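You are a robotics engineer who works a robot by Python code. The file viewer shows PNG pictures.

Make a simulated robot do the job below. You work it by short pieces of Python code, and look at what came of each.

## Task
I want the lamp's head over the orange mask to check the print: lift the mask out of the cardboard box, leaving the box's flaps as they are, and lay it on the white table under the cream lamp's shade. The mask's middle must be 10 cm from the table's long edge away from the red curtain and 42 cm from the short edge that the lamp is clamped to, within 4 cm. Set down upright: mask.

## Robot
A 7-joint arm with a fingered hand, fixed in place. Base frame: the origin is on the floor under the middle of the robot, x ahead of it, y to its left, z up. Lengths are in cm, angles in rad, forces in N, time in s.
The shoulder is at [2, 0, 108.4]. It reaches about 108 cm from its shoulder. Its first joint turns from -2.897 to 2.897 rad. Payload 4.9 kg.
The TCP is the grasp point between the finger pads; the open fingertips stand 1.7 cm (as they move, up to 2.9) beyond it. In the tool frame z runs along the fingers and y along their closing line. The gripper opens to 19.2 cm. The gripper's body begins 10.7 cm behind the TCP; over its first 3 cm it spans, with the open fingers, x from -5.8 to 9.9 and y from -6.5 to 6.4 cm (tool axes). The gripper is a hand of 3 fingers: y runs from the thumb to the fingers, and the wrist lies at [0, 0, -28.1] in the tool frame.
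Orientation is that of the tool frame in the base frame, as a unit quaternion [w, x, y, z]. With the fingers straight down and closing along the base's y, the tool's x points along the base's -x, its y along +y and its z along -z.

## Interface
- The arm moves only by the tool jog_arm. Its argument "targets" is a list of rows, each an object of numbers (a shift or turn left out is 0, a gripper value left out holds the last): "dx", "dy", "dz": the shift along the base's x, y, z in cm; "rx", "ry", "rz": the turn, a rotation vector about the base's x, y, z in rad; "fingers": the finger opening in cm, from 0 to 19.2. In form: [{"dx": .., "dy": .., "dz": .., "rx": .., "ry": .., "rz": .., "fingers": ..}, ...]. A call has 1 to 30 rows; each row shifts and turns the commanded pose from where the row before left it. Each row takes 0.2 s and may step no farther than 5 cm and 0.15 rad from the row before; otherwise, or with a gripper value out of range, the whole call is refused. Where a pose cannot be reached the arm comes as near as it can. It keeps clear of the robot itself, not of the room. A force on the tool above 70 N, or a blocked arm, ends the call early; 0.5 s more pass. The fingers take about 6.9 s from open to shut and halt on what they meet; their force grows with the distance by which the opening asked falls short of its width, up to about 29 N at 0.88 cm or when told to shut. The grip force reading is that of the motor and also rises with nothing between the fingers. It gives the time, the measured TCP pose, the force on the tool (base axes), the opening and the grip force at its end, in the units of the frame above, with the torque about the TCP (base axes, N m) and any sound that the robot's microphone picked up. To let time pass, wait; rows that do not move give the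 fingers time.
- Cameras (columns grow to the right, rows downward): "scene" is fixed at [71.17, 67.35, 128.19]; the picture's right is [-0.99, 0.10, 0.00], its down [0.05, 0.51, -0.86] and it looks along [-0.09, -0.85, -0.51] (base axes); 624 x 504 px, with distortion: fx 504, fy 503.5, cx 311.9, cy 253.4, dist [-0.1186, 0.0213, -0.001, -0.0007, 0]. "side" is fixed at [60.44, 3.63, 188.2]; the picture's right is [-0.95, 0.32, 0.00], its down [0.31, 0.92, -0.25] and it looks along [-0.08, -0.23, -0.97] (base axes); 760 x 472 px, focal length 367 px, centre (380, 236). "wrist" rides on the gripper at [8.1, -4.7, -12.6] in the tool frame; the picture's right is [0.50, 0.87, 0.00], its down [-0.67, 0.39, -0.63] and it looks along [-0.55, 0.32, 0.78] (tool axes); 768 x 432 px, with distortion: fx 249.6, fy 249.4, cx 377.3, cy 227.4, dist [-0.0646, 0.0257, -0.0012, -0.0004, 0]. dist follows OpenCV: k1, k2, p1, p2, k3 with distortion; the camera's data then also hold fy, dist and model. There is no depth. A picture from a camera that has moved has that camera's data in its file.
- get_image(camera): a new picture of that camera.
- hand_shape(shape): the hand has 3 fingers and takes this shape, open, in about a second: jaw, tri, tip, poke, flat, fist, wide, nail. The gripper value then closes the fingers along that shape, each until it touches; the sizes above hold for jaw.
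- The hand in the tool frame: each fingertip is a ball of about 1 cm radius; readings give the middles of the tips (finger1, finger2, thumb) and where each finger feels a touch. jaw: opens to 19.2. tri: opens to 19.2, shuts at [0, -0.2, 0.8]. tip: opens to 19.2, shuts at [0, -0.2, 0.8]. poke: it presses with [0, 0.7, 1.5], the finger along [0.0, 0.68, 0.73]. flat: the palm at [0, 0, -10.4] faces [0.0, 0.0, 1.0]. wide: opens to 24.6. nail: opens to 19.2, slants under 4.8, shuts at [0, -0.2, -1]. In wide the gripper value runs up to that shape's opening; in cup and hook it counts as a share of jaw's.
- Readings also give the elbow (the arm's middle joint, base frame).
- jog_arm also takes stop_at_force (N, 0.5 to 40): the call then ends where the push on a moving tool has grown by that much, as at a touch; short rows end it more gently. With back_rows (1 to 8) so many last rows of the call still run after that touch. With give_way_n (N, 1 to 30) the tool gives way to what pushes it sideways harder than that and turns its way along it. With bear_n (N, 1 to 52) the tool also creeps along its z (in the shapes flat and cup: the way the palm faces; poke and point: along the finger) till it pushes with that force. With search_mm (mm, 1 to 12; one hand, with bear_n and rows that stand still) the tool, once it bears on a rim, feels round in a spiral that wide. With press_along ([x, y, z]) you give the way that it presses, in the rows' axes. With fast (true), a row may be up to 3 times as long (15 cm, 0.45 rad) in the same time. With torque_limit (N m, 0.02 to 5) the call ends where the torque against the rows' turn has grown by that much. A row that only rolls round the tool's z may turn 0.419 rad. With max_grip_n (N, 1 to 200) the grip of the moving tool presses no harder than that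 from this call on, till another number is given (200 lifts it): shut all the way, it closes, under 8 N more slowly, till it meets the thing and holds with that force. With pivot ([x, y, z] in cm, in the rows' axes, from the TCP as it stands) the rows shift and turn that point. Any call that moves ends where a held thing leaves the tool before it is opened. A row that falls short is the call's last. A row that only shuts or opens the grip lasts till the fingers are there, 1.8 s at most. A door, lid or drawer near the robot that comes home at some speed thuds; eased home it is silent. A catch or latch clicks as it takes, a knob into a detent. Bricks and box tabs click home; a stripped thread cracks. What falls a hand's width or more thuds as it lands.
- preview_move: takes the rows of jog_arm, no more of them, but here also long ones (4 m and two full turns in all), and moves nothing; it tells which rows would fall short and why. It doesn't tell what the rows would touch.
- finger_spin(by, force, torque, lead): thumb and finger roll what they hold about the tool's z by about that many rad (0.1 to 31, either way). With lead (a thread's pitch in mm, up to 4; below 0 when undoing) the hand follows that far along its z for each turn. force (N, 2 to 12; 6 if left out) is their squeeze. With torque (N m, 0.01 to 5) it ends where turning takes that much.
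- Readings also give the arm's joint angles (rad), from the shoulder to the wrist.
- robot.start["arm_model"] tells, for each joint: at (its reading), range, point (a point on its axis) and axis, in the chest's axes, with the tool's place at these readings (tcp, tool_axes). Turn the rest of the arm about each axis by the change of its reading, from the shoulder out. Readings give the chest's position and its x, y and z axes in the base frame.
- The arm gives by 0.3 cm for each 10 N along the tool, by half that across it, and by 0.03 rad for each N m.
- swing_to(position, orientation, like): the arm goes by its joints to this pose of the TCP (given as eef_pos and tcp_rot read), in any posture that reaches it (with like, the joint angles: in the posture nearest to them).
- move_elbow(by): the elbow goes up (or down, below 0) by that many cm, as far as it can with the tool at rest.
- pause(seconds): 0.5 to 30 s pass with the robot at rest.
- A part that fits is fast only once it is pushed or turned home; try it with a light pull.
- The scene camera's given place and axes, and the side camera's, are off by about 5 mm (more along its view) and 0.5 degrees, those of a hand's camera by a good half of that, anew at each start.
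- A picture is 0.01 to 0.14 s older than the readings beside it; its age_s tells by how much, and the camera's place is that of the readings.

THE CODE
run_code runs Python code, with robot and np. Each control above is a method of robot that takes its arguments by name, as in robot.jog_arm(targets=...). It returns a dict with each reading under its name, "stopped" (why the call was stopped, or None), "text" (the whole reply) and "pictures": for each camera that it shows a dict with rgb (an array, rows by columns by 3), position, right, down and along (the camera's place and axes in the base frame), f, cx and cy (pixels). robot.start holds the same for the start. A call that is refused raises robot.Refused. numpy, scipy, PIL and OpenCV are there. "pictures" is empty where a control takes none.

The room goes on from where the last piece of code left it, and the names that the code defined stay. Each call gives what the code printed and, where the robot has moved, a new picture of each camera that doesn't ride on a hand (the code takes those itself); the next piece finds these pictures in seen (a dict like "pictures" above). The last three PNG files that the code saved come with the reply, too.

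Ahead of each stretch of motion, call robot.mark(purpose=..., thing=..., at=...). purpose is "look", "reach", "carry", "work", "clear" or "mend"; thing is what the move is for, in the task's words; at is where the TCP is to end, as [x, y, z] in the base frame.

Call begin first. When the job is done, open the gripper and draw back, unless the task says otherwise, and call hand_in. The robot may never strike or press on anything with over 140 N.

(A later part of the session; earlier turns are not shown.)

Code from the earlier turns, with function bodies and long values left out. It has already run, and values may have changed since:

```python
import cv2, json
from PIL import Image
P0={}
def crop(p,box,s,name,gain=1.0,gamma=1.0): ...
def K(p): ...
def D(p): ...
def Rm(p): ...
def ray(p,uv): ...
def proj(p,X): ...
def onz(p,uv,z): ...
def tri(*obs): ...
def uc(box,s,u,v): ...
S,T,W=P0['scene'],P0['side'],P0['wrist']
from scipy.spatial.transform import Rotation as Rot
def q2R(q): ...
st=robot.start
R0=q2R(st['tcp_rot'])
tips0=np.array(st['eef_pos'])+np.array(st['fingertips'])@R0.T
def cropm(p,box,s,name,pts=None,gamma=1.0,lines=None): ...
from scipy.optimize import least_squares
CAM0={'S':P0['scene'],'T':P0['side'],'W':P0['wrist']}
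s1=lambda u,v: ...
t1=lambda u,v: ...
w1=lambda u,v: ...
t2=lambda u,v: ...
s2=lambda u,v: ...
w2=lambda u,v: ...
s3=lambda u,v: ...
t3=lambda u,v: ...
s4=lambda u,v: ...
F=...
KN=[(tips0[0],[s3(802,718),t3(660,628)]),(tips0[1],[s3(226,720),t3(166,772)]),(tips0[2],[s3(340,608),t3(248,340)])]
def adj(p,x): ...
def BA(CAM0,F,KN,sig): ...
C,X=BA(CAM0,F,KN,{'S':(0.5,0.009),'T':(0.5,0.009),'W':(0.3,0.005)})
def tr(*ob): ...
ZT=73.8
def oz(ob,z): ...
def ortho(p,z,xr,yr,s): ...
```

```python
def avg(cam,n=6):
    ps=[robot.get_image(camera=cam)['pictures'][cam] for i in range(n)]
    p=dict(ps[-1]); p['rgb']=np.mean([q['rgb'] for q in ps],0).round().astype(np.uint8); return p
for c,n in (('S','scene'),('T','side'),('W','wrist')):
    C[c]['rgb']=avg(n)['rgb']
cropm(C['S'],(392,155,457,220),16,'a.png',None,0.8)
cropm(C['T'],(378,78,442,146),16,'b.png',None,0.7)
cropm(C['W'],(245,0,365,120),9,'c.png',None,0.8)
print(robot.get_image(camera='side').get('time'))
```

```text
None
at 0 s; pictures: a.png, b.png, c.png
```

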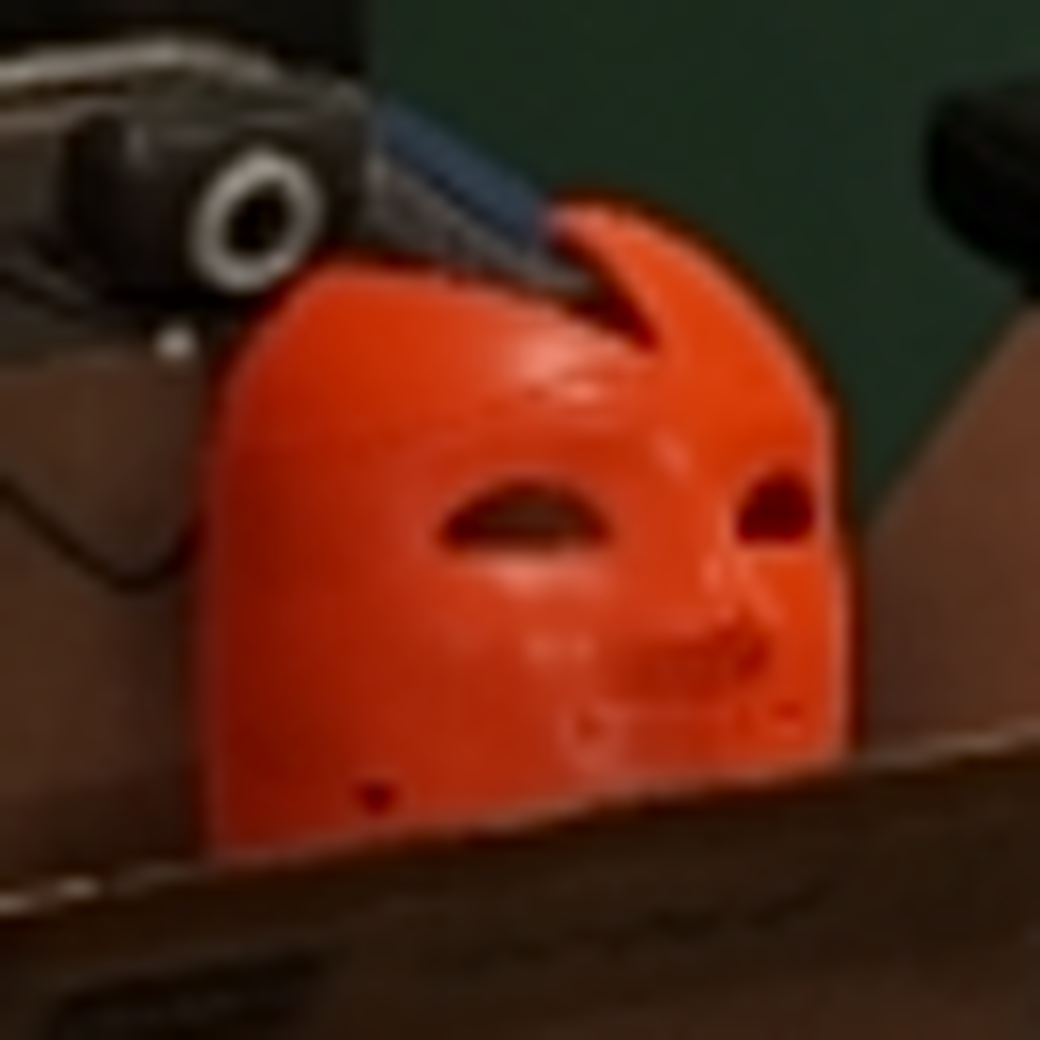

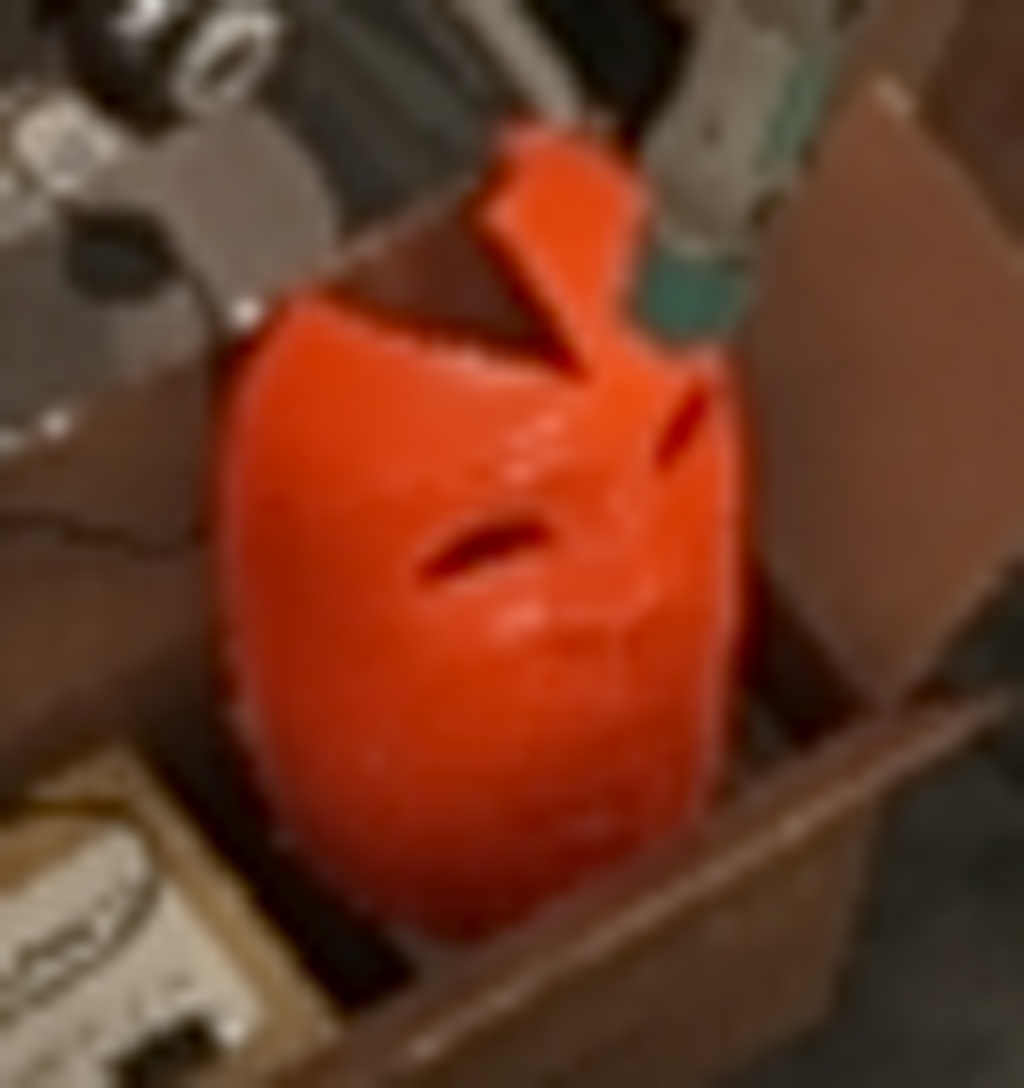

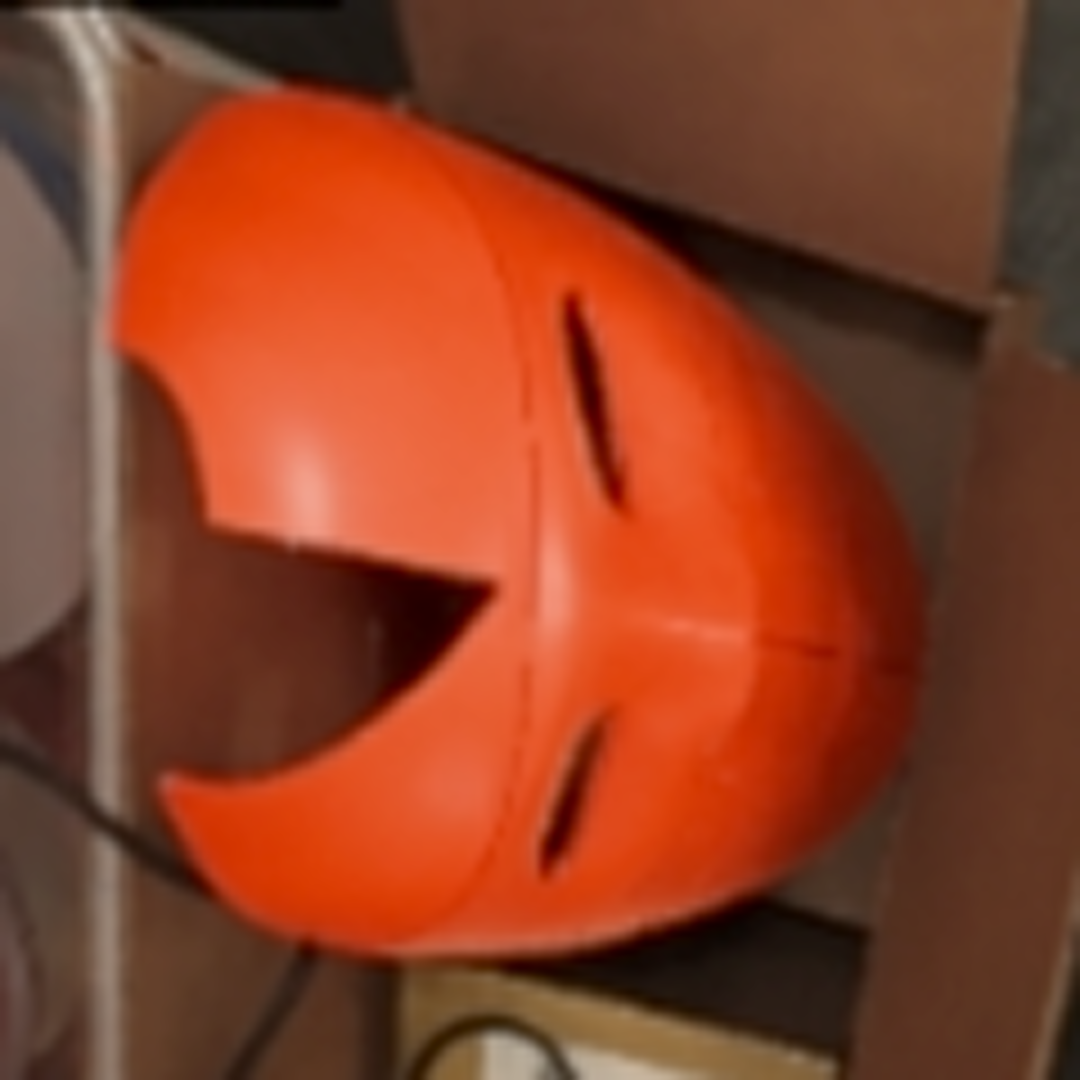

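```python
sa=lambda u,v:('S',uc((392,155),16,u,v))
ta=lambda u,v:('T',uc((378,78),16,u,v))
wa=lambda u,v:('W',uc((245,0),9,u,v))
pts={
'eRo':[sa(435,545),ta(415,582),wa(545,880)],
'eRi':[sa(615,535),ta(555,528),wa(607,712)],
'eLi':[sa(735,535),ta(658,472),wa(625,515)],
'eLo':[sa(818,522),ta(712,390),wa(570,288)],
'notch':[sa(662,352),ta(592,384),wa(502,582)],
'hA':[sa(545,218),ta(480,212),wa(208,525)],
'hB':[ta(508,130),wa(112,345)],
'hC':[sa(325,262),ta(300,292),wa(158,775)],
'nose':[sa(745,625),ta(630,620),wa(755,638)],
}
MP={}
for k,v in pts.items():
    MP[k]=tr(*v)[0]; print(k,tr(*v))
sil=[sa(205,840),sa(198,700),sa(195,570),sa(205,450),sa(235,350),sa(280,295),sa(680,215),sa(760,285),sa(825,390),sa(845,520),sa(858,620),sa(855,740),
 ta(260,350),ta(225,450),ta(218,560),ta(228,680),ta(260,800),ta(320,885),ta(390,930),ta(450,950),ta(715,800),ta(738,680),ta(748,560),ta(745,450),ta(725,360),ta(620,165),
 wa(135,215),wa(180,145),wa(240,95),wa(310,88),wa(400,113),wa(520,165),wa(640,235),wa(760,330),wa(850,430),wa(910,530),wa(928,630),wa(910,735),wa(850,820),wa(760,890),wa(650,938),wa(520,960),wa(380,960),wa(280,935),wa(200,870)]
def shell(par,nt=48,nph=14):
    a,b1,b2,d,e1,e2=par
    t=np.linspace(0,2*np.pi,nt,endpoint=False)[:,None]; ph=np.linspace(0,np.pi/2,nph)[None]
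    sp=lambda x,e:np.sign(x)*np.abs(x)**e
    r=sp(np.cos(ph),e2)
    u=a*sp(np.cos(t),e1)*r; v=np.where(np.sin(t)>0,b1,b2)*sp(np.sin(t),e1)*r; n=d*sp(np.sin(ph),e2)+0*t
    return np.stack([u,v,n],-1)
def impl(par,q):
    a,b1,b2,d,e1,e2=par
    b=np.where(q[...,1]>0,b1,b2)
    f=((np.abs(q[...,0]/a)**(2/e1)+np.abs(q[...,1]/b)**(2/e1))**(e1/e2)+np.abs(q[...,2]/d)**(2/e2))**(e2/2)
    return np.linalg.norm(q,axis=-1)*(1-1/f)
Rm0=np.array([[-0.95,-0.3,0],[0.08,-0.25,0.96],[0,0,0]]);Rm0[2]=np.cross(Rm0[0],Rm0[1]);Rm0=Rot.from_matrix(Rm0.T)
def mres(x):
    o=x[:3];R=(Rot.from_rotvec(x[3:6])*Rm0).as_matrix();par=x[6:]
    Pw=shell(par,72,20).reshape(-1,3)@R.T+o
    H={c:cv2.convexHull(proj(C[c],Pw).astype(np.float32)) for c in set(c for c,_ in sil)}
    r=[cv2.pointPolygonTest(H[c],(float(uv[0]),float(uv[1])),True)*np.linalg.norm(C[c]['position']-o)/C[c]['f']/0.25 for c,uv in sil]
    L={k:(MP[k]-o)@R for k in MP}
    for k in L:
        if k!='nose': r.append(impl(par,L[k])/0.25)
    r+=[L['nose'][0]/0.2,(L['eRo'][0]+L['eLo'][0])/0.3,(L['eRi'][0]+L['eLi'][0])/0.3,(L['eRo'][1]-L['eLo'][1])/0.2,(L['eRo'][2]-L['eLo'][2])/0.2]
    r+=[(par[4]-1)/0.2,(par[5]-1)/0.2,(par[1]-par[2])/4]
    return np.array(r)
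o=least_squares(mres,np.r_[23,-72,62,0,0,0,7.5,10,11,7,0.9,0.9],diff_step=None,x_scale=np.r_[1,1,1,.1,.1,.1,1,1,1,1,.1,.1],jac=lambda x:np.array([(mres(x+e)-mres(x-e))/(2*np.linalg.norm(e)) for e in np.diag(np.r_[.02,.02,.02,.002,.002,.002,.02,.02,.02,.02,.004,.004])]).T)
mo=o.x[:3];mR=(Rot.from_rotvec(o.x[3:6])*Rm0).as_matrix();mpar=o.x[6:]
print(o.cost,mo,mpar,mR.T,sep='\n')
for k in MP: print(k,((MP[k]-mo)@mR).round(1))
Sw=shell(mpar)@mR.T+mo
print('lowest',Sw.reshape(-1,3)[Sw[...,2].argmin()])
ln=[np.r_[Sw[:,j],Sw[:1,j]] for j in (0,3,6,9)]+[Sw[i] for i in range(0,48,6)]
cropm(C['S'],(385,155,465,250),10,'a.png',None,0.8,ln)
cropm(C['T'],(378,78,442,146),14,'b.png',None,0.7,ln)
cropm(C['W'],(245,0,365,120),8,'c.png',None,0.8,ln)
```

```text
eRo (array([ 27.1 , -67.13,  67.43]), [0.08, 0.03, 0.07])
eRi (array([ 23.69, -67.15,  67.62]), [0.19, 0.12, 0.19])
eLi (array([ 20.83, -68.1 ,  67.08]), [0.11, 0.18, 0.14])
eLo (array([ 18.44, -70.26,  66.25]), [0.08, 0.09, 0.07])
notch (array([ 22.34, -69.01,  70.3 ]), [0.05, 0.07, 0.04])
hA (array([ 23.58, -73.2 ,  71.45]), [0.07, 0.05, 0.03])
hB (array([ 22.13, -75.27,  71.1 ]), [0.05, 0.05])
hC (array([ 27.87, -73.17,  70.64]), [0.08, 0.1, 0.03])
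nose (array([ 21.84, -65.35,  66.22]), [0.41, 0.5, 0.13])
32.36854687230487
[ 24.43280608 -72.16172368  64.1017628 ]
[ 6.7212716   7.64440926 14.13091826  6.07070137  0.96245837  0.66859653]
[[-0.93740971 -0.32344844 -0.12901214]
 [ 0.03045903 -0.44522058  0.89490272]
 [-0.34689375  0.83496092  0.42720602]]
eRo [-4.6  0.8  4.7]
eRi [-1.4  0.9  5.9]
eLi [1.7 0.7 5.9]
eLo [4.7 0.9 4.6]
notch [0.1 4.1 6. ]
hA [0.2 7.  2.6]
hB [2.3 7.6 1.2]
hC [-3.7  6.4  0.8]
nose [-0.  -1.2  7.5]
lowest [ 23.1182152  -66.22846313  51.43793367]
at 0 s; pictures: a.png, b.png, c.png
```

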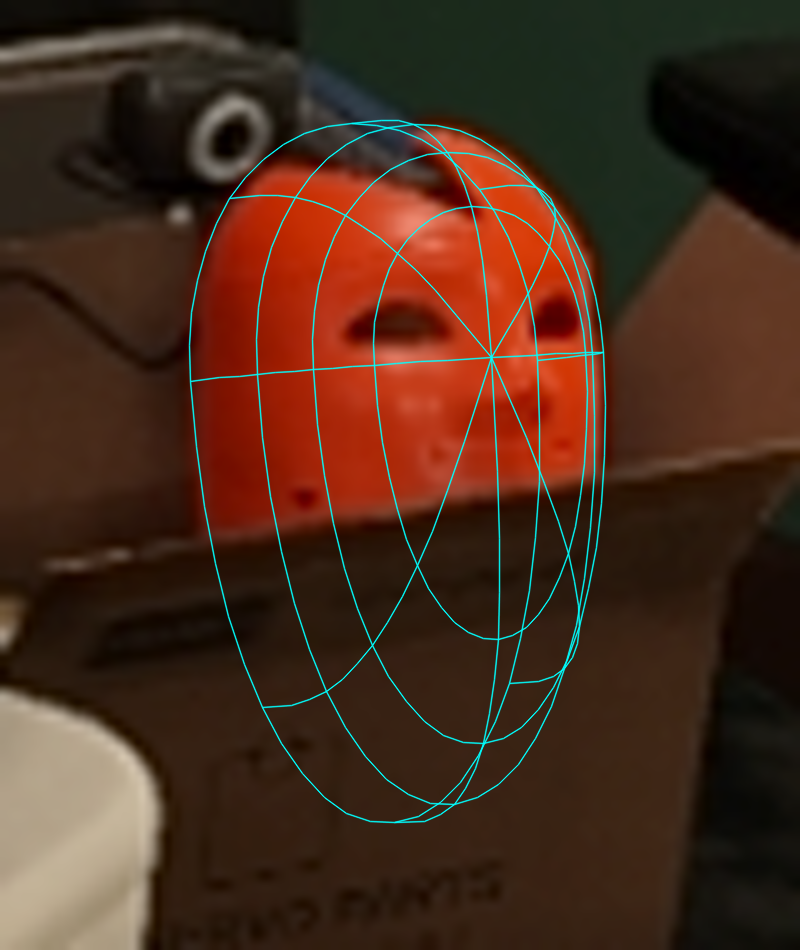

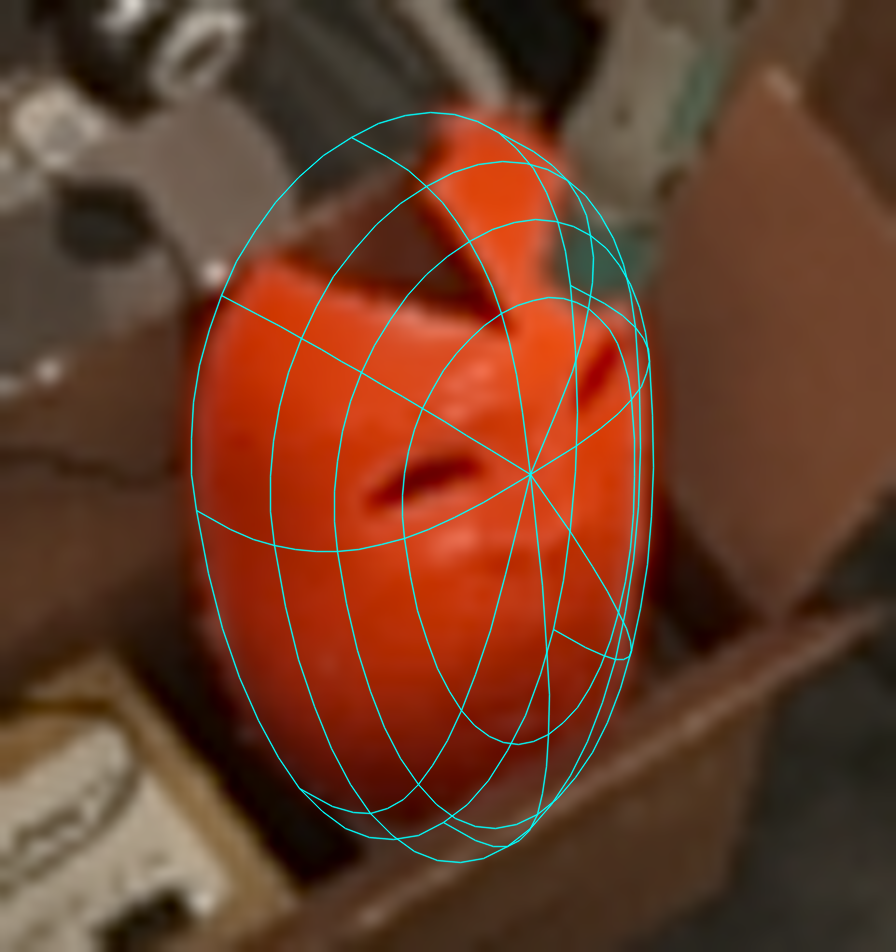

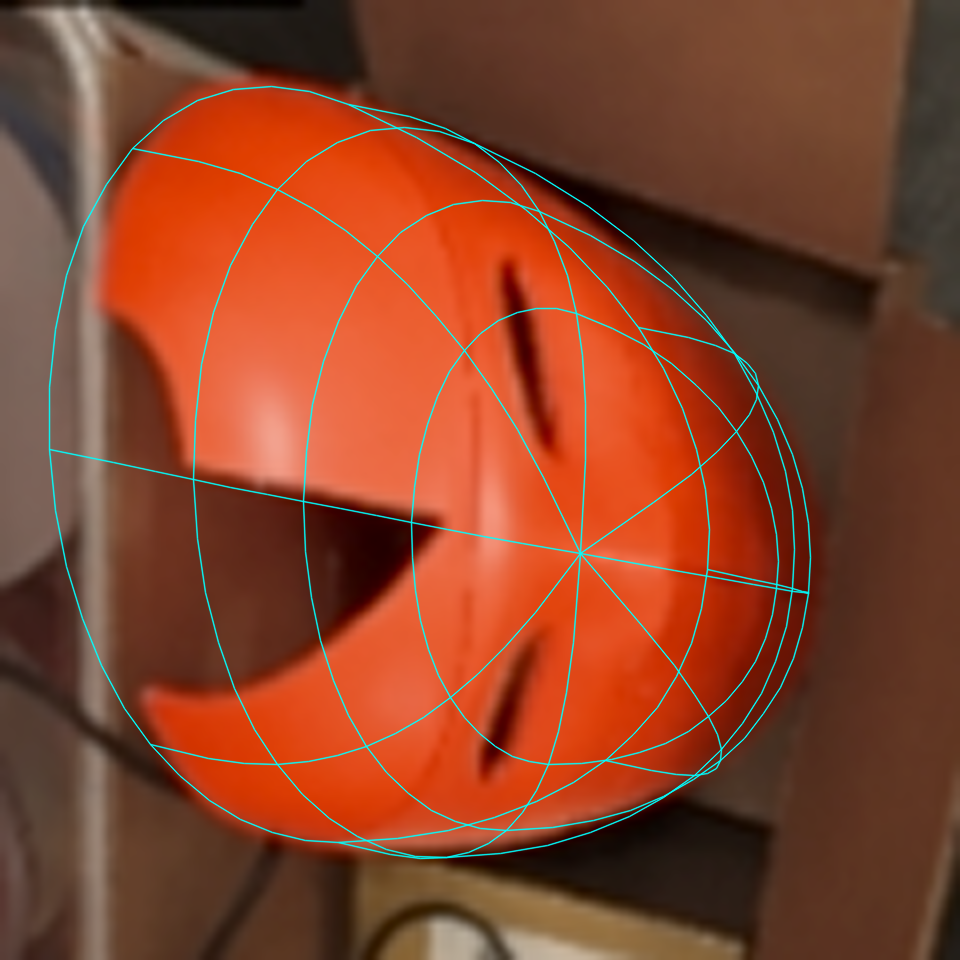

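```python
np.set_printoptions(precision=2,suppress=True,linewidth=150)
# shade rim circle
rimobs=[s4(55,545),s4(110,622),s4(200,722),s4(300,822),s4(368,866),t2(447,705),t2(470,770),t2(520,815),t2(580,831)]
sw=X['lampsw']
def circ(c,r,n=180):
    ax=(c-sw)/np.linalg.norm(c-sw); e1=np.cross(ax,[0,0,1]);e1/=np.linalg.norm(e1);e2=np.cross(ax,e1)
    t=np.linspace(0,2*np.pi,n)[:,None]; return c+r*(np.cos(t)*e1+np.sin(t)*e2)
def rr(x):
    Pc=circ(x[:3],x[3],1500); U={c:proj(C[c],Pc) for c in 'ST'}
    mid=(np.array(rimobs[0][1])+np.array(rimobs[4][1]))/2
    return [np.min(np.linalg.norm(U[c]-uv,axis=1)) for c,uv in rimobs]+list(proj(C['S'],x[:3])[0]-mid)
o=least_squares(rr,[82,-7,100,7],diff_step=1e-3); shade=o.x; rim=circ(shade[:3],shade[3])
print('shade',shade,o.cost,'lowest',rim[rim[:,2].argmin()])
print('cable low',tr(s1(485,368),t1(462,492),w1(545,530)),'peak',tr(s1(400,315),t1(400,487),w1(482,690)),'top',tr(s1(497,280),t1(499,405),w1(440,462)))
print('hinge -x front',tr(s1(828,497),ta(885,715),wa(995,308)))
print('hinge -x back',oz(wa(420,112),60.5), 'hinge +x',tr(t1(410,748),w1(802,828)),oz(w1(560,778),60.5))
AM=robot.start['arm_model']; CH=np.array(robot.start['chest position'])
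def FK(q,allp=False):
    Tm=np.eye(4);ps=[]
    for i in range(7):
        a=np.array(AM['axis'][i]);a=a/np.linalg.norm(a);p=np.array(AM['point'][i]);R=Rot.from_rotvec(a*(q[i]-AM['at'][i])).as_matrix()
        ps.append(Tm[:3,:3]@p+Tm[:3,3]+CH)
        M=np.eye(4);M[:3,:3]=R;M[:3,3]=p-R@p;Tm=Tm@M
    p=Tm[:3,:3]@np.array(AM['tcp'])+Tm[:3,3]+CH;R=Tm[:3,:3]@np.array(AM['tool_axes']).T
    return (p,R,np.array(ps)) if allp else (p,R)
def IKstep(q,p,R):
    q=np.array(q,float)
    for it in range(30):
        p0,R0=FK(q);e=np.r_[(p-p0)/30,Rot.from_matrix(R@R0.T).as_rotvec()]
        if np.linalg.norm(e)<1e-4:break
        J=[]
        for i in range(7):
            d=np.zeros(7);d[i]=1e-4;p1,R1=FK(q+d);J.append(np.r_[(p1-p0)/30,Rot.from_matrix(R1@R0.T).as_rotvec()]/1e-4)
        J=np.array(J).T;q+=J.T@np.linalg.solve(J@J.T+1e-4*np.eye(6),e)
    return q
def grasp_local(alpha,roll,vs,ns,front='thumb',u0=0):
    # tool axes in mask frame; thumb on the face
    R=np.array([[-1,0,0],[0,0,-1],[0,-1,0]],float).T
    R=Rot.from_rotvec([0,0,roll]).as_matrix()@Rot.from_rotvec([alpha,0,0]).as_matrix()@R
    p=np.array([u0,vs,ns])-R@np.array([0,4.4,0.8])
    if front=='f1': R=R@Rot.from_rotvec([0,0,-2*np.pi/3]).as_matrix()
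    return p,R
def place_R(phi): return np.array([[-np.sin(phi),np.cos(phi),0],[-np.cos(phi),-np.sin(phi),0],[0,0,1]]).T
for fr in ('thumb','f1'):
    gp,gR=grasp_local(np.radians(13),np.radians(5),2.2,1.3,fr)
    Gp,GR=mo+mR@gp,mR@gR
    print(fr,np.linalg.det(gR),Gp,GR.T)
    q=np.array(st['joint angles']);p0=np.array(st['eef_pos']);Ra=R0
    PR=place_R(np.radians(-5));Pp=np.array([76.9,-7.8,73.8])+PR@(gp+[0,2.5,0]);PRt=PR@gR
    for pb,Rb in ((Gp,GR),(Gp+[0,0,22],GR),(Pp+[-20,0,10],PRt),(Pp,PRt)):
        rv=Rot.from_matrix(Rb@Ra.T).as_rotvec()
        for k,t in enumerate(np.linspace(0,1,21)[1:]):
            q=IKstep(q,p0+(pb-p0)*t,Rot.from_rotvec(rv*t).as_matrix()@Ra)
            if k%10==9: print('  ',q,np.linalg.norm(rv).round(2))
        p0,Ra=pb,Rb
```

```text
shade [ 82.7   -8.44 103.63   6.65] 1.2341129286425394 lowest [78.7  -9.39 98.4 ]
cable low (array([ 31.73, -71.38,  64.93]), [0.37, 0.48, 0.14]) peak (array([ 36.47, -70.84,  68.52]), [0.36, 0.09, 0.29]) top (array([ 29.67, -74.18,  68.76]), [0.66, 0.76, 0.14])
hinge -x front (array([ 15.33, -64.07,  60.43]), [0.35, 0.22, 0.16])
hinge -x back [ 18.08 -74.62  60.5 ] hinge +x (array([ 40.24, -58.06,  60.24]), [0.02, 0.02]) [ 43.24 -68.52  60.5 ]
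thumb 1.0000000000000002 [ 22.48 -68.24  68.34] [[ 0.93  0.36  0.05]
 [ 0.36 -0.91 -0.21]
 [-0.03  0.22 -0.98]]
   [ 1.14  0.75  0.21  1.1  -0.06  1.21 -1.3 ] 2.77
   [ 1.2   1.49 -0.    0.45  0.05  1.42 -0.02] 2.77
   [ 1.2   1.25  0.02  0.59  0.05  1.49 -0.02] 0.0
   [ 1.2   1.18 -0.05  0.56  0.05  1.66 -0.01] 0.0
   [1.13 0.41 0.29 1.55 0.87 1.27 0.47] 2.12
   [0.55 0.04 0.68 2.23 2.56 1.19 0.1 ] 2.12
   [0.4  0.31 0.7  1.91 2.71 1.14 0.09] 0.0
   [0.32 0.59 0.65 1.58 2.78 1.04 0.11] 0.0
f1 1.0000000000000002 [ 22.48 -68.24  68.34] [[-0.78  0.6   0.16]
 [ 0.62  0.77  0.15]
 [-0.03  0.22 -0.98]]
   [ 1.17  0.74  0.21  1.11  0.01  1.19 -2.41] 0.71
   [ 1.2   1.49 -0.01  0.45  0.05  1.42 -2.11] 0.71
   [ 1.2   1.25  0.02  0.59  0.05  1.49 -2.11] 0.0
   [ 1.2   1.18 -0.05  0.56  0.05  1.66 -2.1 ] 0.0
   [ 1.13  0.41  0.29  1.56  0.87  1.27 -1.62] 2.12
   [ 0.55  0.05  0.68  2.24  2.56  1.19 -2.  ] 2.12
   [ 0.4   0.32  0.69  1.91  2.71  1.14 -2.  ] 0.0
   [ 0.32  0.6   0.65  1.58  2.78  1.04 -1.98] 0.0
at 0 s; pictures: none, as the robot has not moved
```

```python
cmd={'p':np.array(st['eef_pos'],float),'R':R0.copy(),'g':19.2}
def rows_from(poses):
    rows=[];p,R=cmd['p'],cmd['R']
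    for ps in poses:
        d=ps[0]-p;rv=Rot.from_matrix(ps[1]@R.T).as_rotvec()
        r=dict(zip(['dx','dy','dz','rx','ry','rz'],[float(x) for x in np.r_[d,rv]]))
        if len(ps)>2 and ps[2] is not None: r['fingers']=float(ps[2])
        rows.append(r);p,R=ps[0],ps[1]
    return rows
def line(p,R,n,g=None):
    rv=Rot.from_matrix(R@cmd['R'].T).as_rotvec();out=[]
    for t in np.linspace(0,1,n+1)[1:]:
        s=t*t*(3-2*t)
        out.append((cmd['p']+(p-cmd['p'])*s,Rot.from_rotvec(rv*s).as_matrix()@cmd['R'],g))
    return out
def run(poses,**kw):
    global last
    last=robot.jog_arm(targets=rows_from(poses),**kw)
    if last['stopped']: cmd['p']=np.array(last['eef_pos'],float);cmd['R']=q2R(last['tcp_rot'])
    else: cmd['p']=poses[-1][0].copy();cmd['R']=poses[-1][1].copy()
    print(last['text']);return last
pre=Gp-13*GR[:,2]
ps=line(pre,GR,11,17.6)
print(robot.preview_move(targets=rows_from(ps+[(Gp,GR)]))['text'])
robot.mark(purpose='reach',thing='orange mask',at=[float(x) for x in Gp])
run(ps)
W1=avg('wrist',3); r1=last
cropm(W1,(0,0,768,432),2,'a.png',None,0.8)
```

```text
would fall short: row 10, 11 (row 10: the arm is stretched; short by 0.4 cm and 0.017 rad; another posture of the arm reaches the last pose)
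fingertips at the last pose, as now bent (base frame): [[18.7, -58.4, 69.9], [32.9, -69.4, 67.0], [15.8, -76.1, 66.1]]
time: 2.8
eef_pos: [22.95, -70.26, 82.0]
tcp_rot: [-0.048, 0.313, 0.944, 0.093]
ft_force: [-0.9, 0.2, -0.9]
ft_torque: [0.01, 0.0, 0.0]
gripper_width: 17.32
finger_force: 0.0
shape: jaw
fingertips: [[8.42, 4.88, 0.78], [-8.42, 4.9, 0.82], [-0.01, -9.76, 0.62]]
joint angles: [1.206, 1.534, -0.148, 0.244, 0.044, 1.716, -2.133]
elbow: [15.17, -34.14, 108.55]
out of reach, approached as far as the arm can: row 10 (row 10: the arm is stretched; short by 0.6 cm and 0.017 rad)
joints allow a turn about the tool's z of: [5.061, -0.873]
chest position: [-0.02, -0.03, 108.33]
chest axes: [[1.0, 0.0001, 0.0], [-0.0001, 1.0, 0.0001], [0.0, -0.0001, 1.0]]
at 3 s; pictures: scene, side, a.png
```

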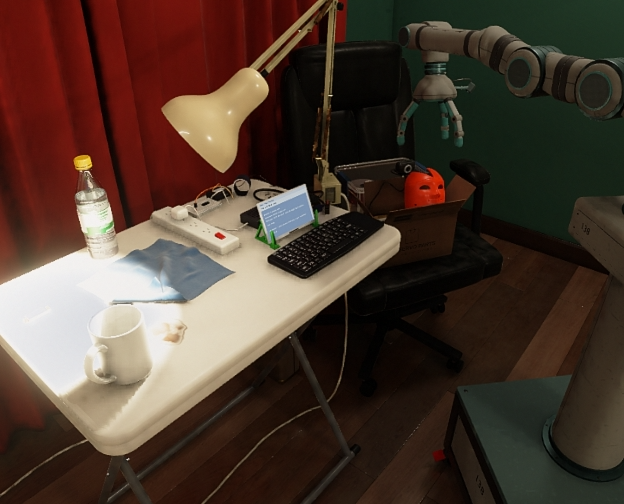

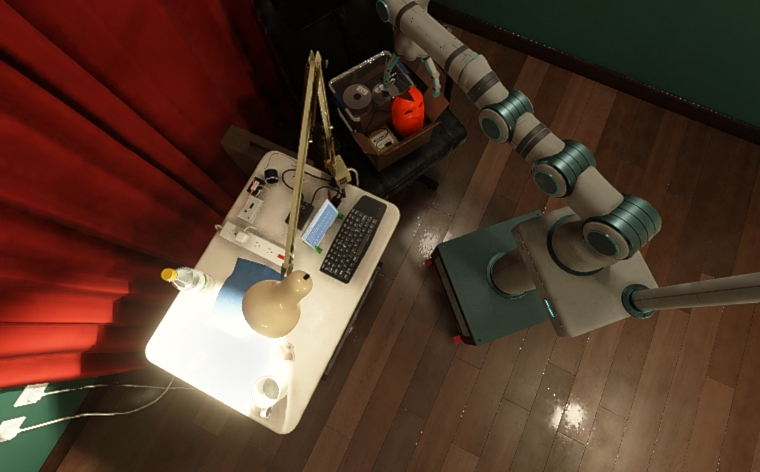

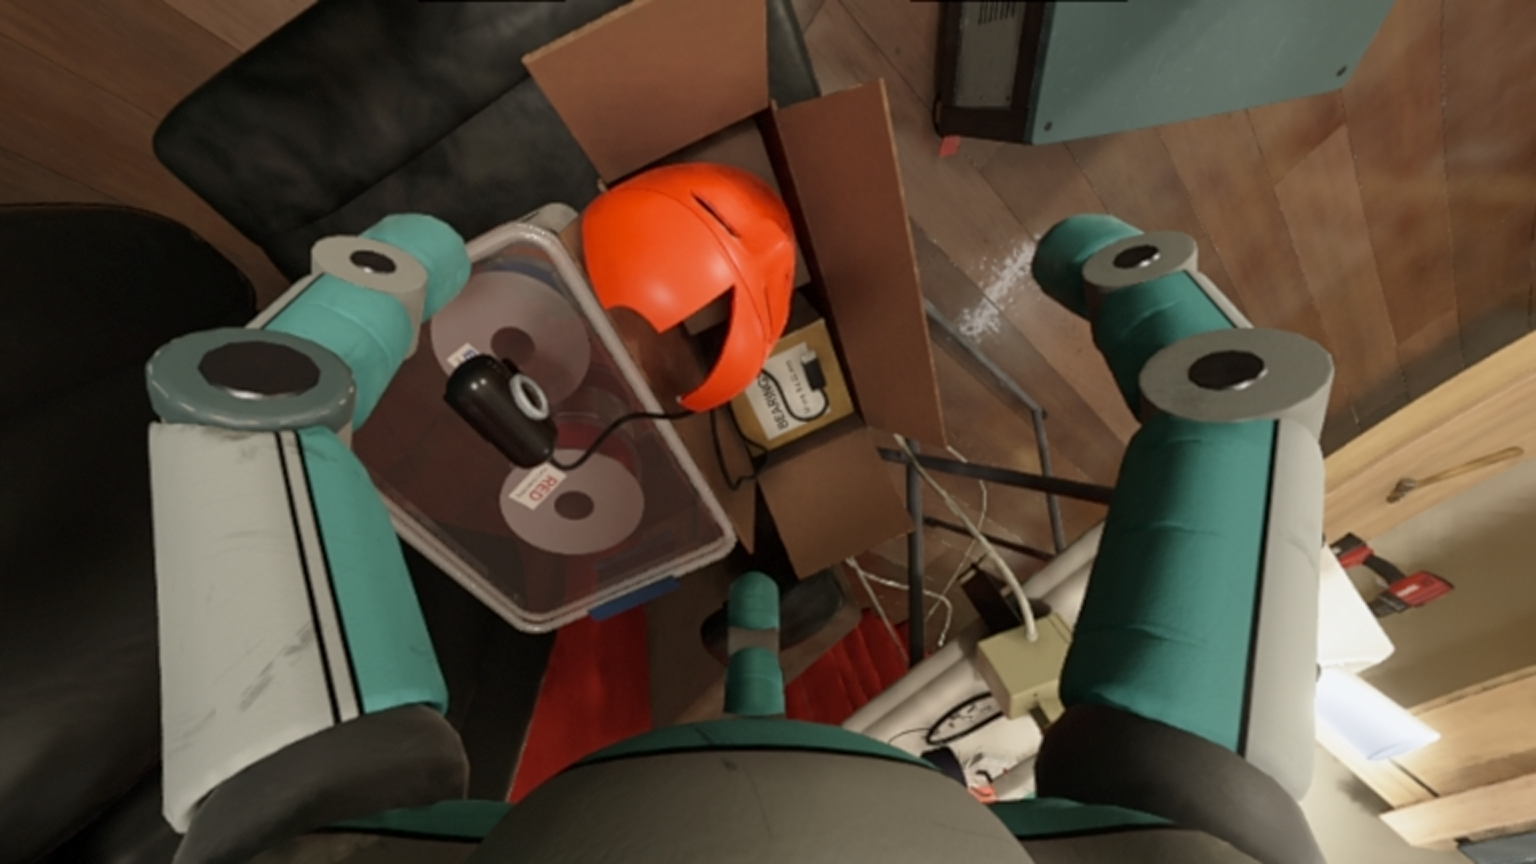

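```python
cmd['p']=np.array(last['eef_pos'],float);cmd['R']=q2R(last['tcp_rot'])
def fixS(p): 
    q=dict(C['S']);q['rgb']=p['rgb'];return q
def fixT(p): 
    q=dict(C['T']);q['rgb']=p['rgb'];return q
S1=fixS(avg('scene',4));T1=fixT(avg('side',4))
tips1=cmd['p']+np.array(last['fingertips'])@cmd['R'].T
cropm(W1,(270,65,420,220),8,'a.png',None,0.8)
cropm(S1,(385,95,490,225),9,'b.png',tips1,0.7)
cropm(T1,(372,55,462,150),11,'c.png',tips1,0.7)
```

```text
at 3 s; pictures: a.png, b.png, c.png
```

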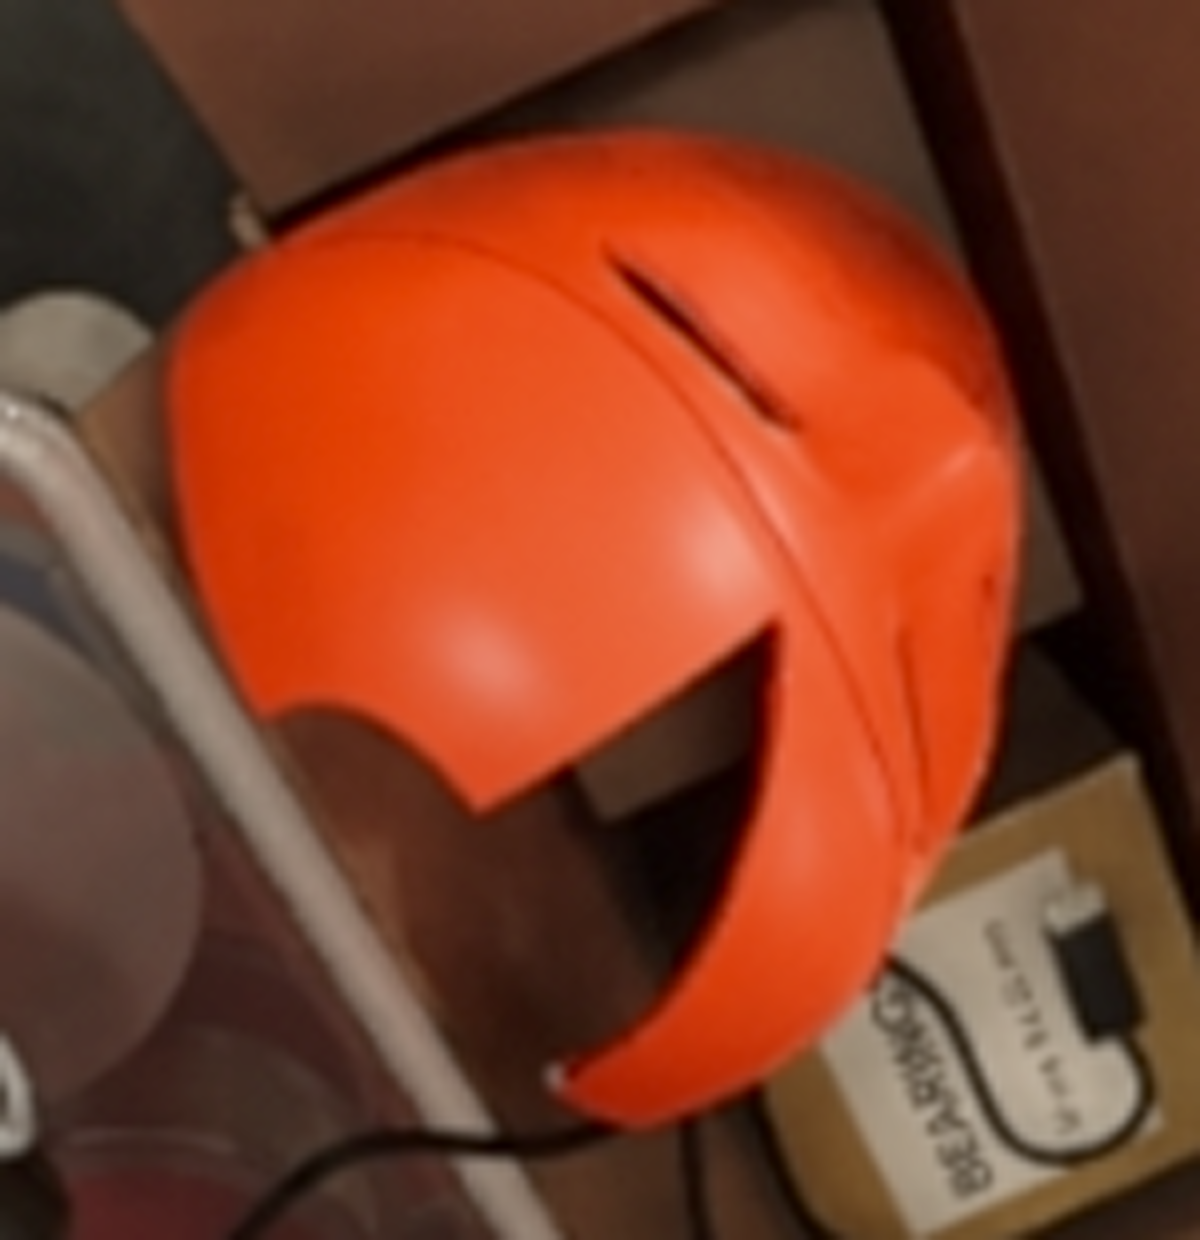

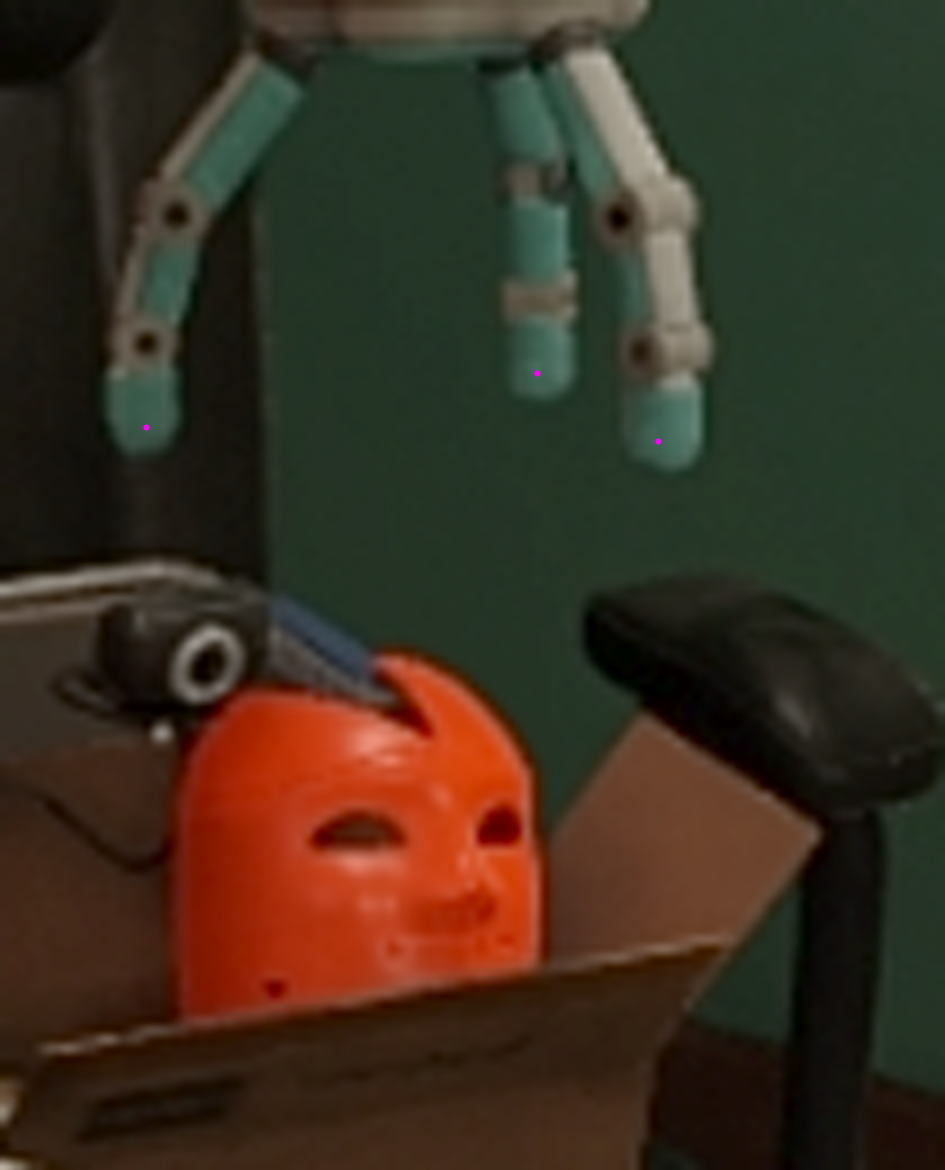

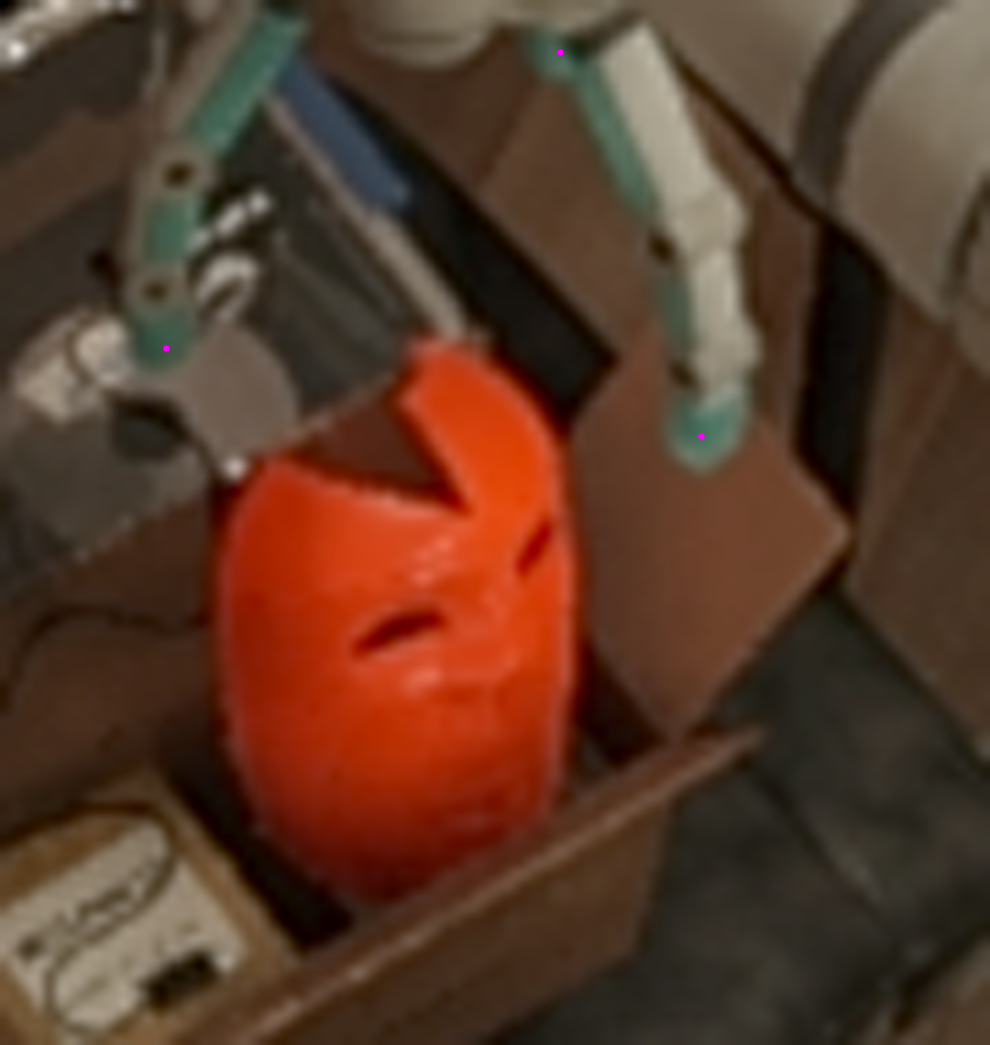

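```python
CAM0['S']=dict(P0['scene'],rgb=C['S']['rgb']);CAM0['T']=dict(P0['side'],rgb=T1['rgb']);CAM0['W']=dict(P0['wrist'],rgb=C['W']['rgb']);CAM0['W1']=W1
wb=lambda u,v:('W1',uc((270,65),8,u,v)); wB=lambda u,v:('W1',uc((0,0),2,u,v))
sb=lambda u,v:('S',uc((385,95),9,u,v)); tb=lambda u,v:('T',uc((372,55),11,u,v))
def adjc(p,x):
    q=dict(p); M=Rm(p).T
    q['position']=p['position']+M@x[:3]; M2=M@Rot.from_rotvec(x[3:]).as_matrix()
    q['right'],q['down'],q['along']=M2.T
    return q
def BA2(CAM0,F,KN):
    g={'S':0,'T':1,'W':2}; sig=[(0.5,0.009),(0.5,0.009),(0.3,0.005)]; fn=list(F)
    X0=np.array([tri(*[(CAM0[c],uv) for c,uv in F[k]])[0] for k in fn])
    mk=lambda x:{c:adjc(CAM0[c],x[6*g[c[0]]:6*g[c[0]]+6]) for c in CAM0}
    def res(x):
        C=mk(x);X=x[18:].reshape(-1,3); r=[]
        for k,Xk in zip(fn,X):
            for c,uv in F[k]: r+=list((proj(C[c],Xk)[0]-uv)/0.6)
        for Xk,ob in KN:
            for c,uv in ob: r+=list((proj(C[c],Xk)[0]-uv)/0.5)
        for i in range(3): r+=list(x[6*i:6*i+3]/sig[i][0])+list(x[6*i+3:6*i+6]/sig[i][1])
        return np.array(r)
    o=least_squares(res,np.r_[np.zeros(18),X0.ravel()],loss='soft_l1',f_scale=2)
    print(o.cost,o.x[:18].reshape(-1,6)*[1,1,1,57,57,57])
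    return mk(o.x),dict(zip(fn,o.x[18:].reshape(-1,3))),o.x[12:18]
for k in ['eyeR','eyeL','hornA','hornB','hornC']: F.pop(k,None)
for k in pts:
    if k!='nose': F[k]=list(pts[k])
F['notch'].append(wb(782,617));F['hA'].append(wb(478,818));F['hB'].append(wb(260,718));F['hC'].append(wb(553,1092))
F['eLo'].append(wb(604,250));F['eLi'].append(wb(798,432))
F['lens'].append(wB(531,396));F['ff-'].append(wB(882,78));F['ff+'].append(wB(947,447));F['sf-b'].append(wB(523,60));F['bf+'].append(wB(752,553));F['sf+b'].append(wB(797,579));F['sf+f'].append(wB(914,527))
F['h-f']=[ta(885,715),wa(995,308),wB(770,108)];F['h-b']=[wa(412,112),wb(268,228)]
KN+=[(tips1[0],[sb(664,438),tb(705,432)]),(tips1[1],[sb(143,424),tb(161,340)]),(tips1[2],[sb(542,371),tb(560,50)])]
C,X,wfix=BA2(CAM0,F,KN)
for k in X: print(k,X[k].round(1),[np.round(proj(C[c],X[k])[0]-uv,1) for c,uv in F[k]])
def curve_tri(A,B):
    Bp=np.array([b[1] for b in B]);t=np.linspace(0,len(B)-1,200);Bd=np.c_[np.interp(t,range(len(B)),Bp[:,0]),np.interp(t,range(len(B)),Bp[:,1])]
    out=[]
    for a in A:
        c=[tr(a,(B[0][0],b)) for b in Bd]; c=[x for x in c if 60<x[0][2]<74]
        if c: out.append(min(c,key=lambda x:x[1][0]))
    return out
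seam0=[wa(420,140),wa(465,195),wa(500,270),wa(520,345),wa(533,450),wa(537,560),wa(532,680),wa(515,790),wa(490,865),wa(455,910),wa(410,937)]
seam1=[wb(310,243),wb(380,233),wb(460,245),wb(550,282),wb(630,342),wb(700,425),wb(770,522),wb(830,630),wb(875,730),wb(900,820),wb(903,880)]
rim0=[wa(112,345),wa(117,280),wa(135,215),wa(180,145),wa(215,108)]
rim1=[wb(260,718),wb(215,630),wb(185,540),wb(170,450),wb(166,380),wb(178,325)]
print('rim');[print(x,((x[0]-mo)@mR)) for x in curve_tri(rim0,rim1)]
print('nose',tr(sa(745,625),wa(755,638),wb(990,445)))
print('floor',tr(wb(1080,605),wa(868,930)))
```

```text
22.304392061279728 [[-0.16 -0.18  0.26 -0.31 -0.52 -0.05]
 [ 0.04 -0.11 -0.15 -0.11  0.07 -0.06]
 [-0.18  0.08  0.43 -0.08  0.07  0.1 ]]
notch [ 22.4 -68.8  70.3] [array([0.3, 0.3]), array([ 0.1, -0.1]), array([-0.1,  0. ]), array([0. , 0.1])]
lens [ 26.9 -80.9  68.3] [array([-0. ,  0.2]), array([ 0.1, -0.4]), array([0.3, 0. ]), array([-0.1,  0.1])]
ff- [ 14.9 -59.8  66.9] [array([ 0.8, -0.2]), array([0.2, 0.3]), array([ 0.2, -0.3]), array([-0.1,  0.4])]
ff+ [ 38.9 -53.9  66.9] [array([0.5, 0.1]), array([0.1, 0.3]), array([-0.3,  0.1])]
sf-f [  9.7 -65.6  67.8] [array([ 0.2, -0. ]), array([-0.2,  0. ])]
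sf-b [ 12.4 -75.8  68.1] [array([-0. ,  0.1]), array([-0. , -0.1]), array([ 0., -0.])]
bf+ [ 43.1 -70.4  68.9] [array([ 0.1, -0.2]), array([-0.4,  0. ]), array([ 0.6, -0.2]), array([-0.2,  0.2])]
sf+b [ 48.7 -66.9  67.9] [array([-0.5, -0.5]), array([ 0.2, -0.1]), array([ 0.1, -0.1])]
sf+f [ 46.  -56.5  67.8] [array([0. , 0.1]), array([-0. , -0.1]), array([0., 0.])]
switch [ 82.3 -26.9  76.8] [array([-0.3, -0. ]), array([ 0.4, -0.1])]
cl1 [ 95.9 -31.5  74.2] [array([0.5, 0.1]), array([-0.7,  0.2])]
cl2 [109.4 -14.7  74.1] [array([-0.1, -0. ]), array([ 0.1, -0. ])]
stain [88.6  2.2 74.1] [array([-0.2, -0. ]), array([ 0.3, -0.1])]
cap [107.1 -26.6  95.4] [array([-0.5, -0.1]), array([ 0.6, -0.3])]
scr1 [ 63.2 -37.9  82.9] [array([-0.1, -0. ]), array([ 0.2, -0. ])]
scr2 [ 74.2 -28.6  82.9] [array([0.5, 0. ]), array([-0.7,  0.2])]
mug [94.4  9.  83.4] [array([0.1, 0. ]), array([-0.2,  0.1])]
lampsw [ 71.2 -11.3 112.9] [array([-0.2, -0. ]), array([ 0.3, -0.1])]
lampknob [ 53.5 -54.4 118.8] [array([0.8, 0. ]), array([-0.7,  0.1])]
eRo [ 27.2 -66.9  67.5] [array([-0.2, -0. ]), array([-0. , -0.1]), array([ 0.1, -0.1])]
eRi [ 23.8 -66.9  67.7] [array([-0.5, -0.5]), array([-0.2,  0.4]), array([ 0.3, -0.3])]
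eLi [ 21.  -67.8  67.2] [array([-0. , -0.3]), array([-0.5,  0.5]), array([ 0. , -0.2]), array([ 0., -0.])]
eLo [ 18.5 -69.9  66.4] [array([ 0.1, -0.3]), array([0.1, 0.4]), array([0.2, 0. ]), array([-0.2,  0.1])]
hA [ 23.6 -73.   71.5] [array([-0.1, -0. ]), array([0.2, 0.2]), array([-0.1, -0. ]), array([ 0., -0.])]
hB [ 22.2 -75.2  70.7] [array([-0.1,  0.6]), array([-0.5, -0.3]), array([ 0.3, -0. ])]
hC [ 27.9 -72.9  70.7] [array([-0.1, -0. ]), array([ 0.3, -0.2]), array([-0.1,  0.5]), array([-0.1, -0.3])]
h-f [ 15.6 -64.   60.3] [array([-0.1,  0.1]), array([-0.4,  0.5]), array([-0. , -0.5])]
h-b [ 18.2 -74.3  61.2] [array([-0.2,  0.2]), array([-0. , -0.2])]
rim
(array([ 22.35, -75.32,  70.04]), [0.0, 0.0]) [2.21 6.66 0.62]
(array([ 21.51, -75.49,  69.95]), [0.01, 0.01]) [3.06 6.63 0.73]
(array([ 20.67, -75.63,  69.36]), [0.01, 0.01]) [3.97 6.14 0.66]
(array([ 19.7 , -75.72,  67.83]), [0.01, 0.01]) [5.11 4.78 0.26]
(array([ 19.11, -75.66,  66.82]), [0.0, 0.0]) [5.77 3.83 0.09]
nose (array([ 21.69, -65.11,  66.5 ]), [0.13, 0.08, 0.06])
floor (array([ 27.63, -61.28,  56.91]), [0.09, 0.09])
at 3 s; pictures: none, as the robot has not moved
```

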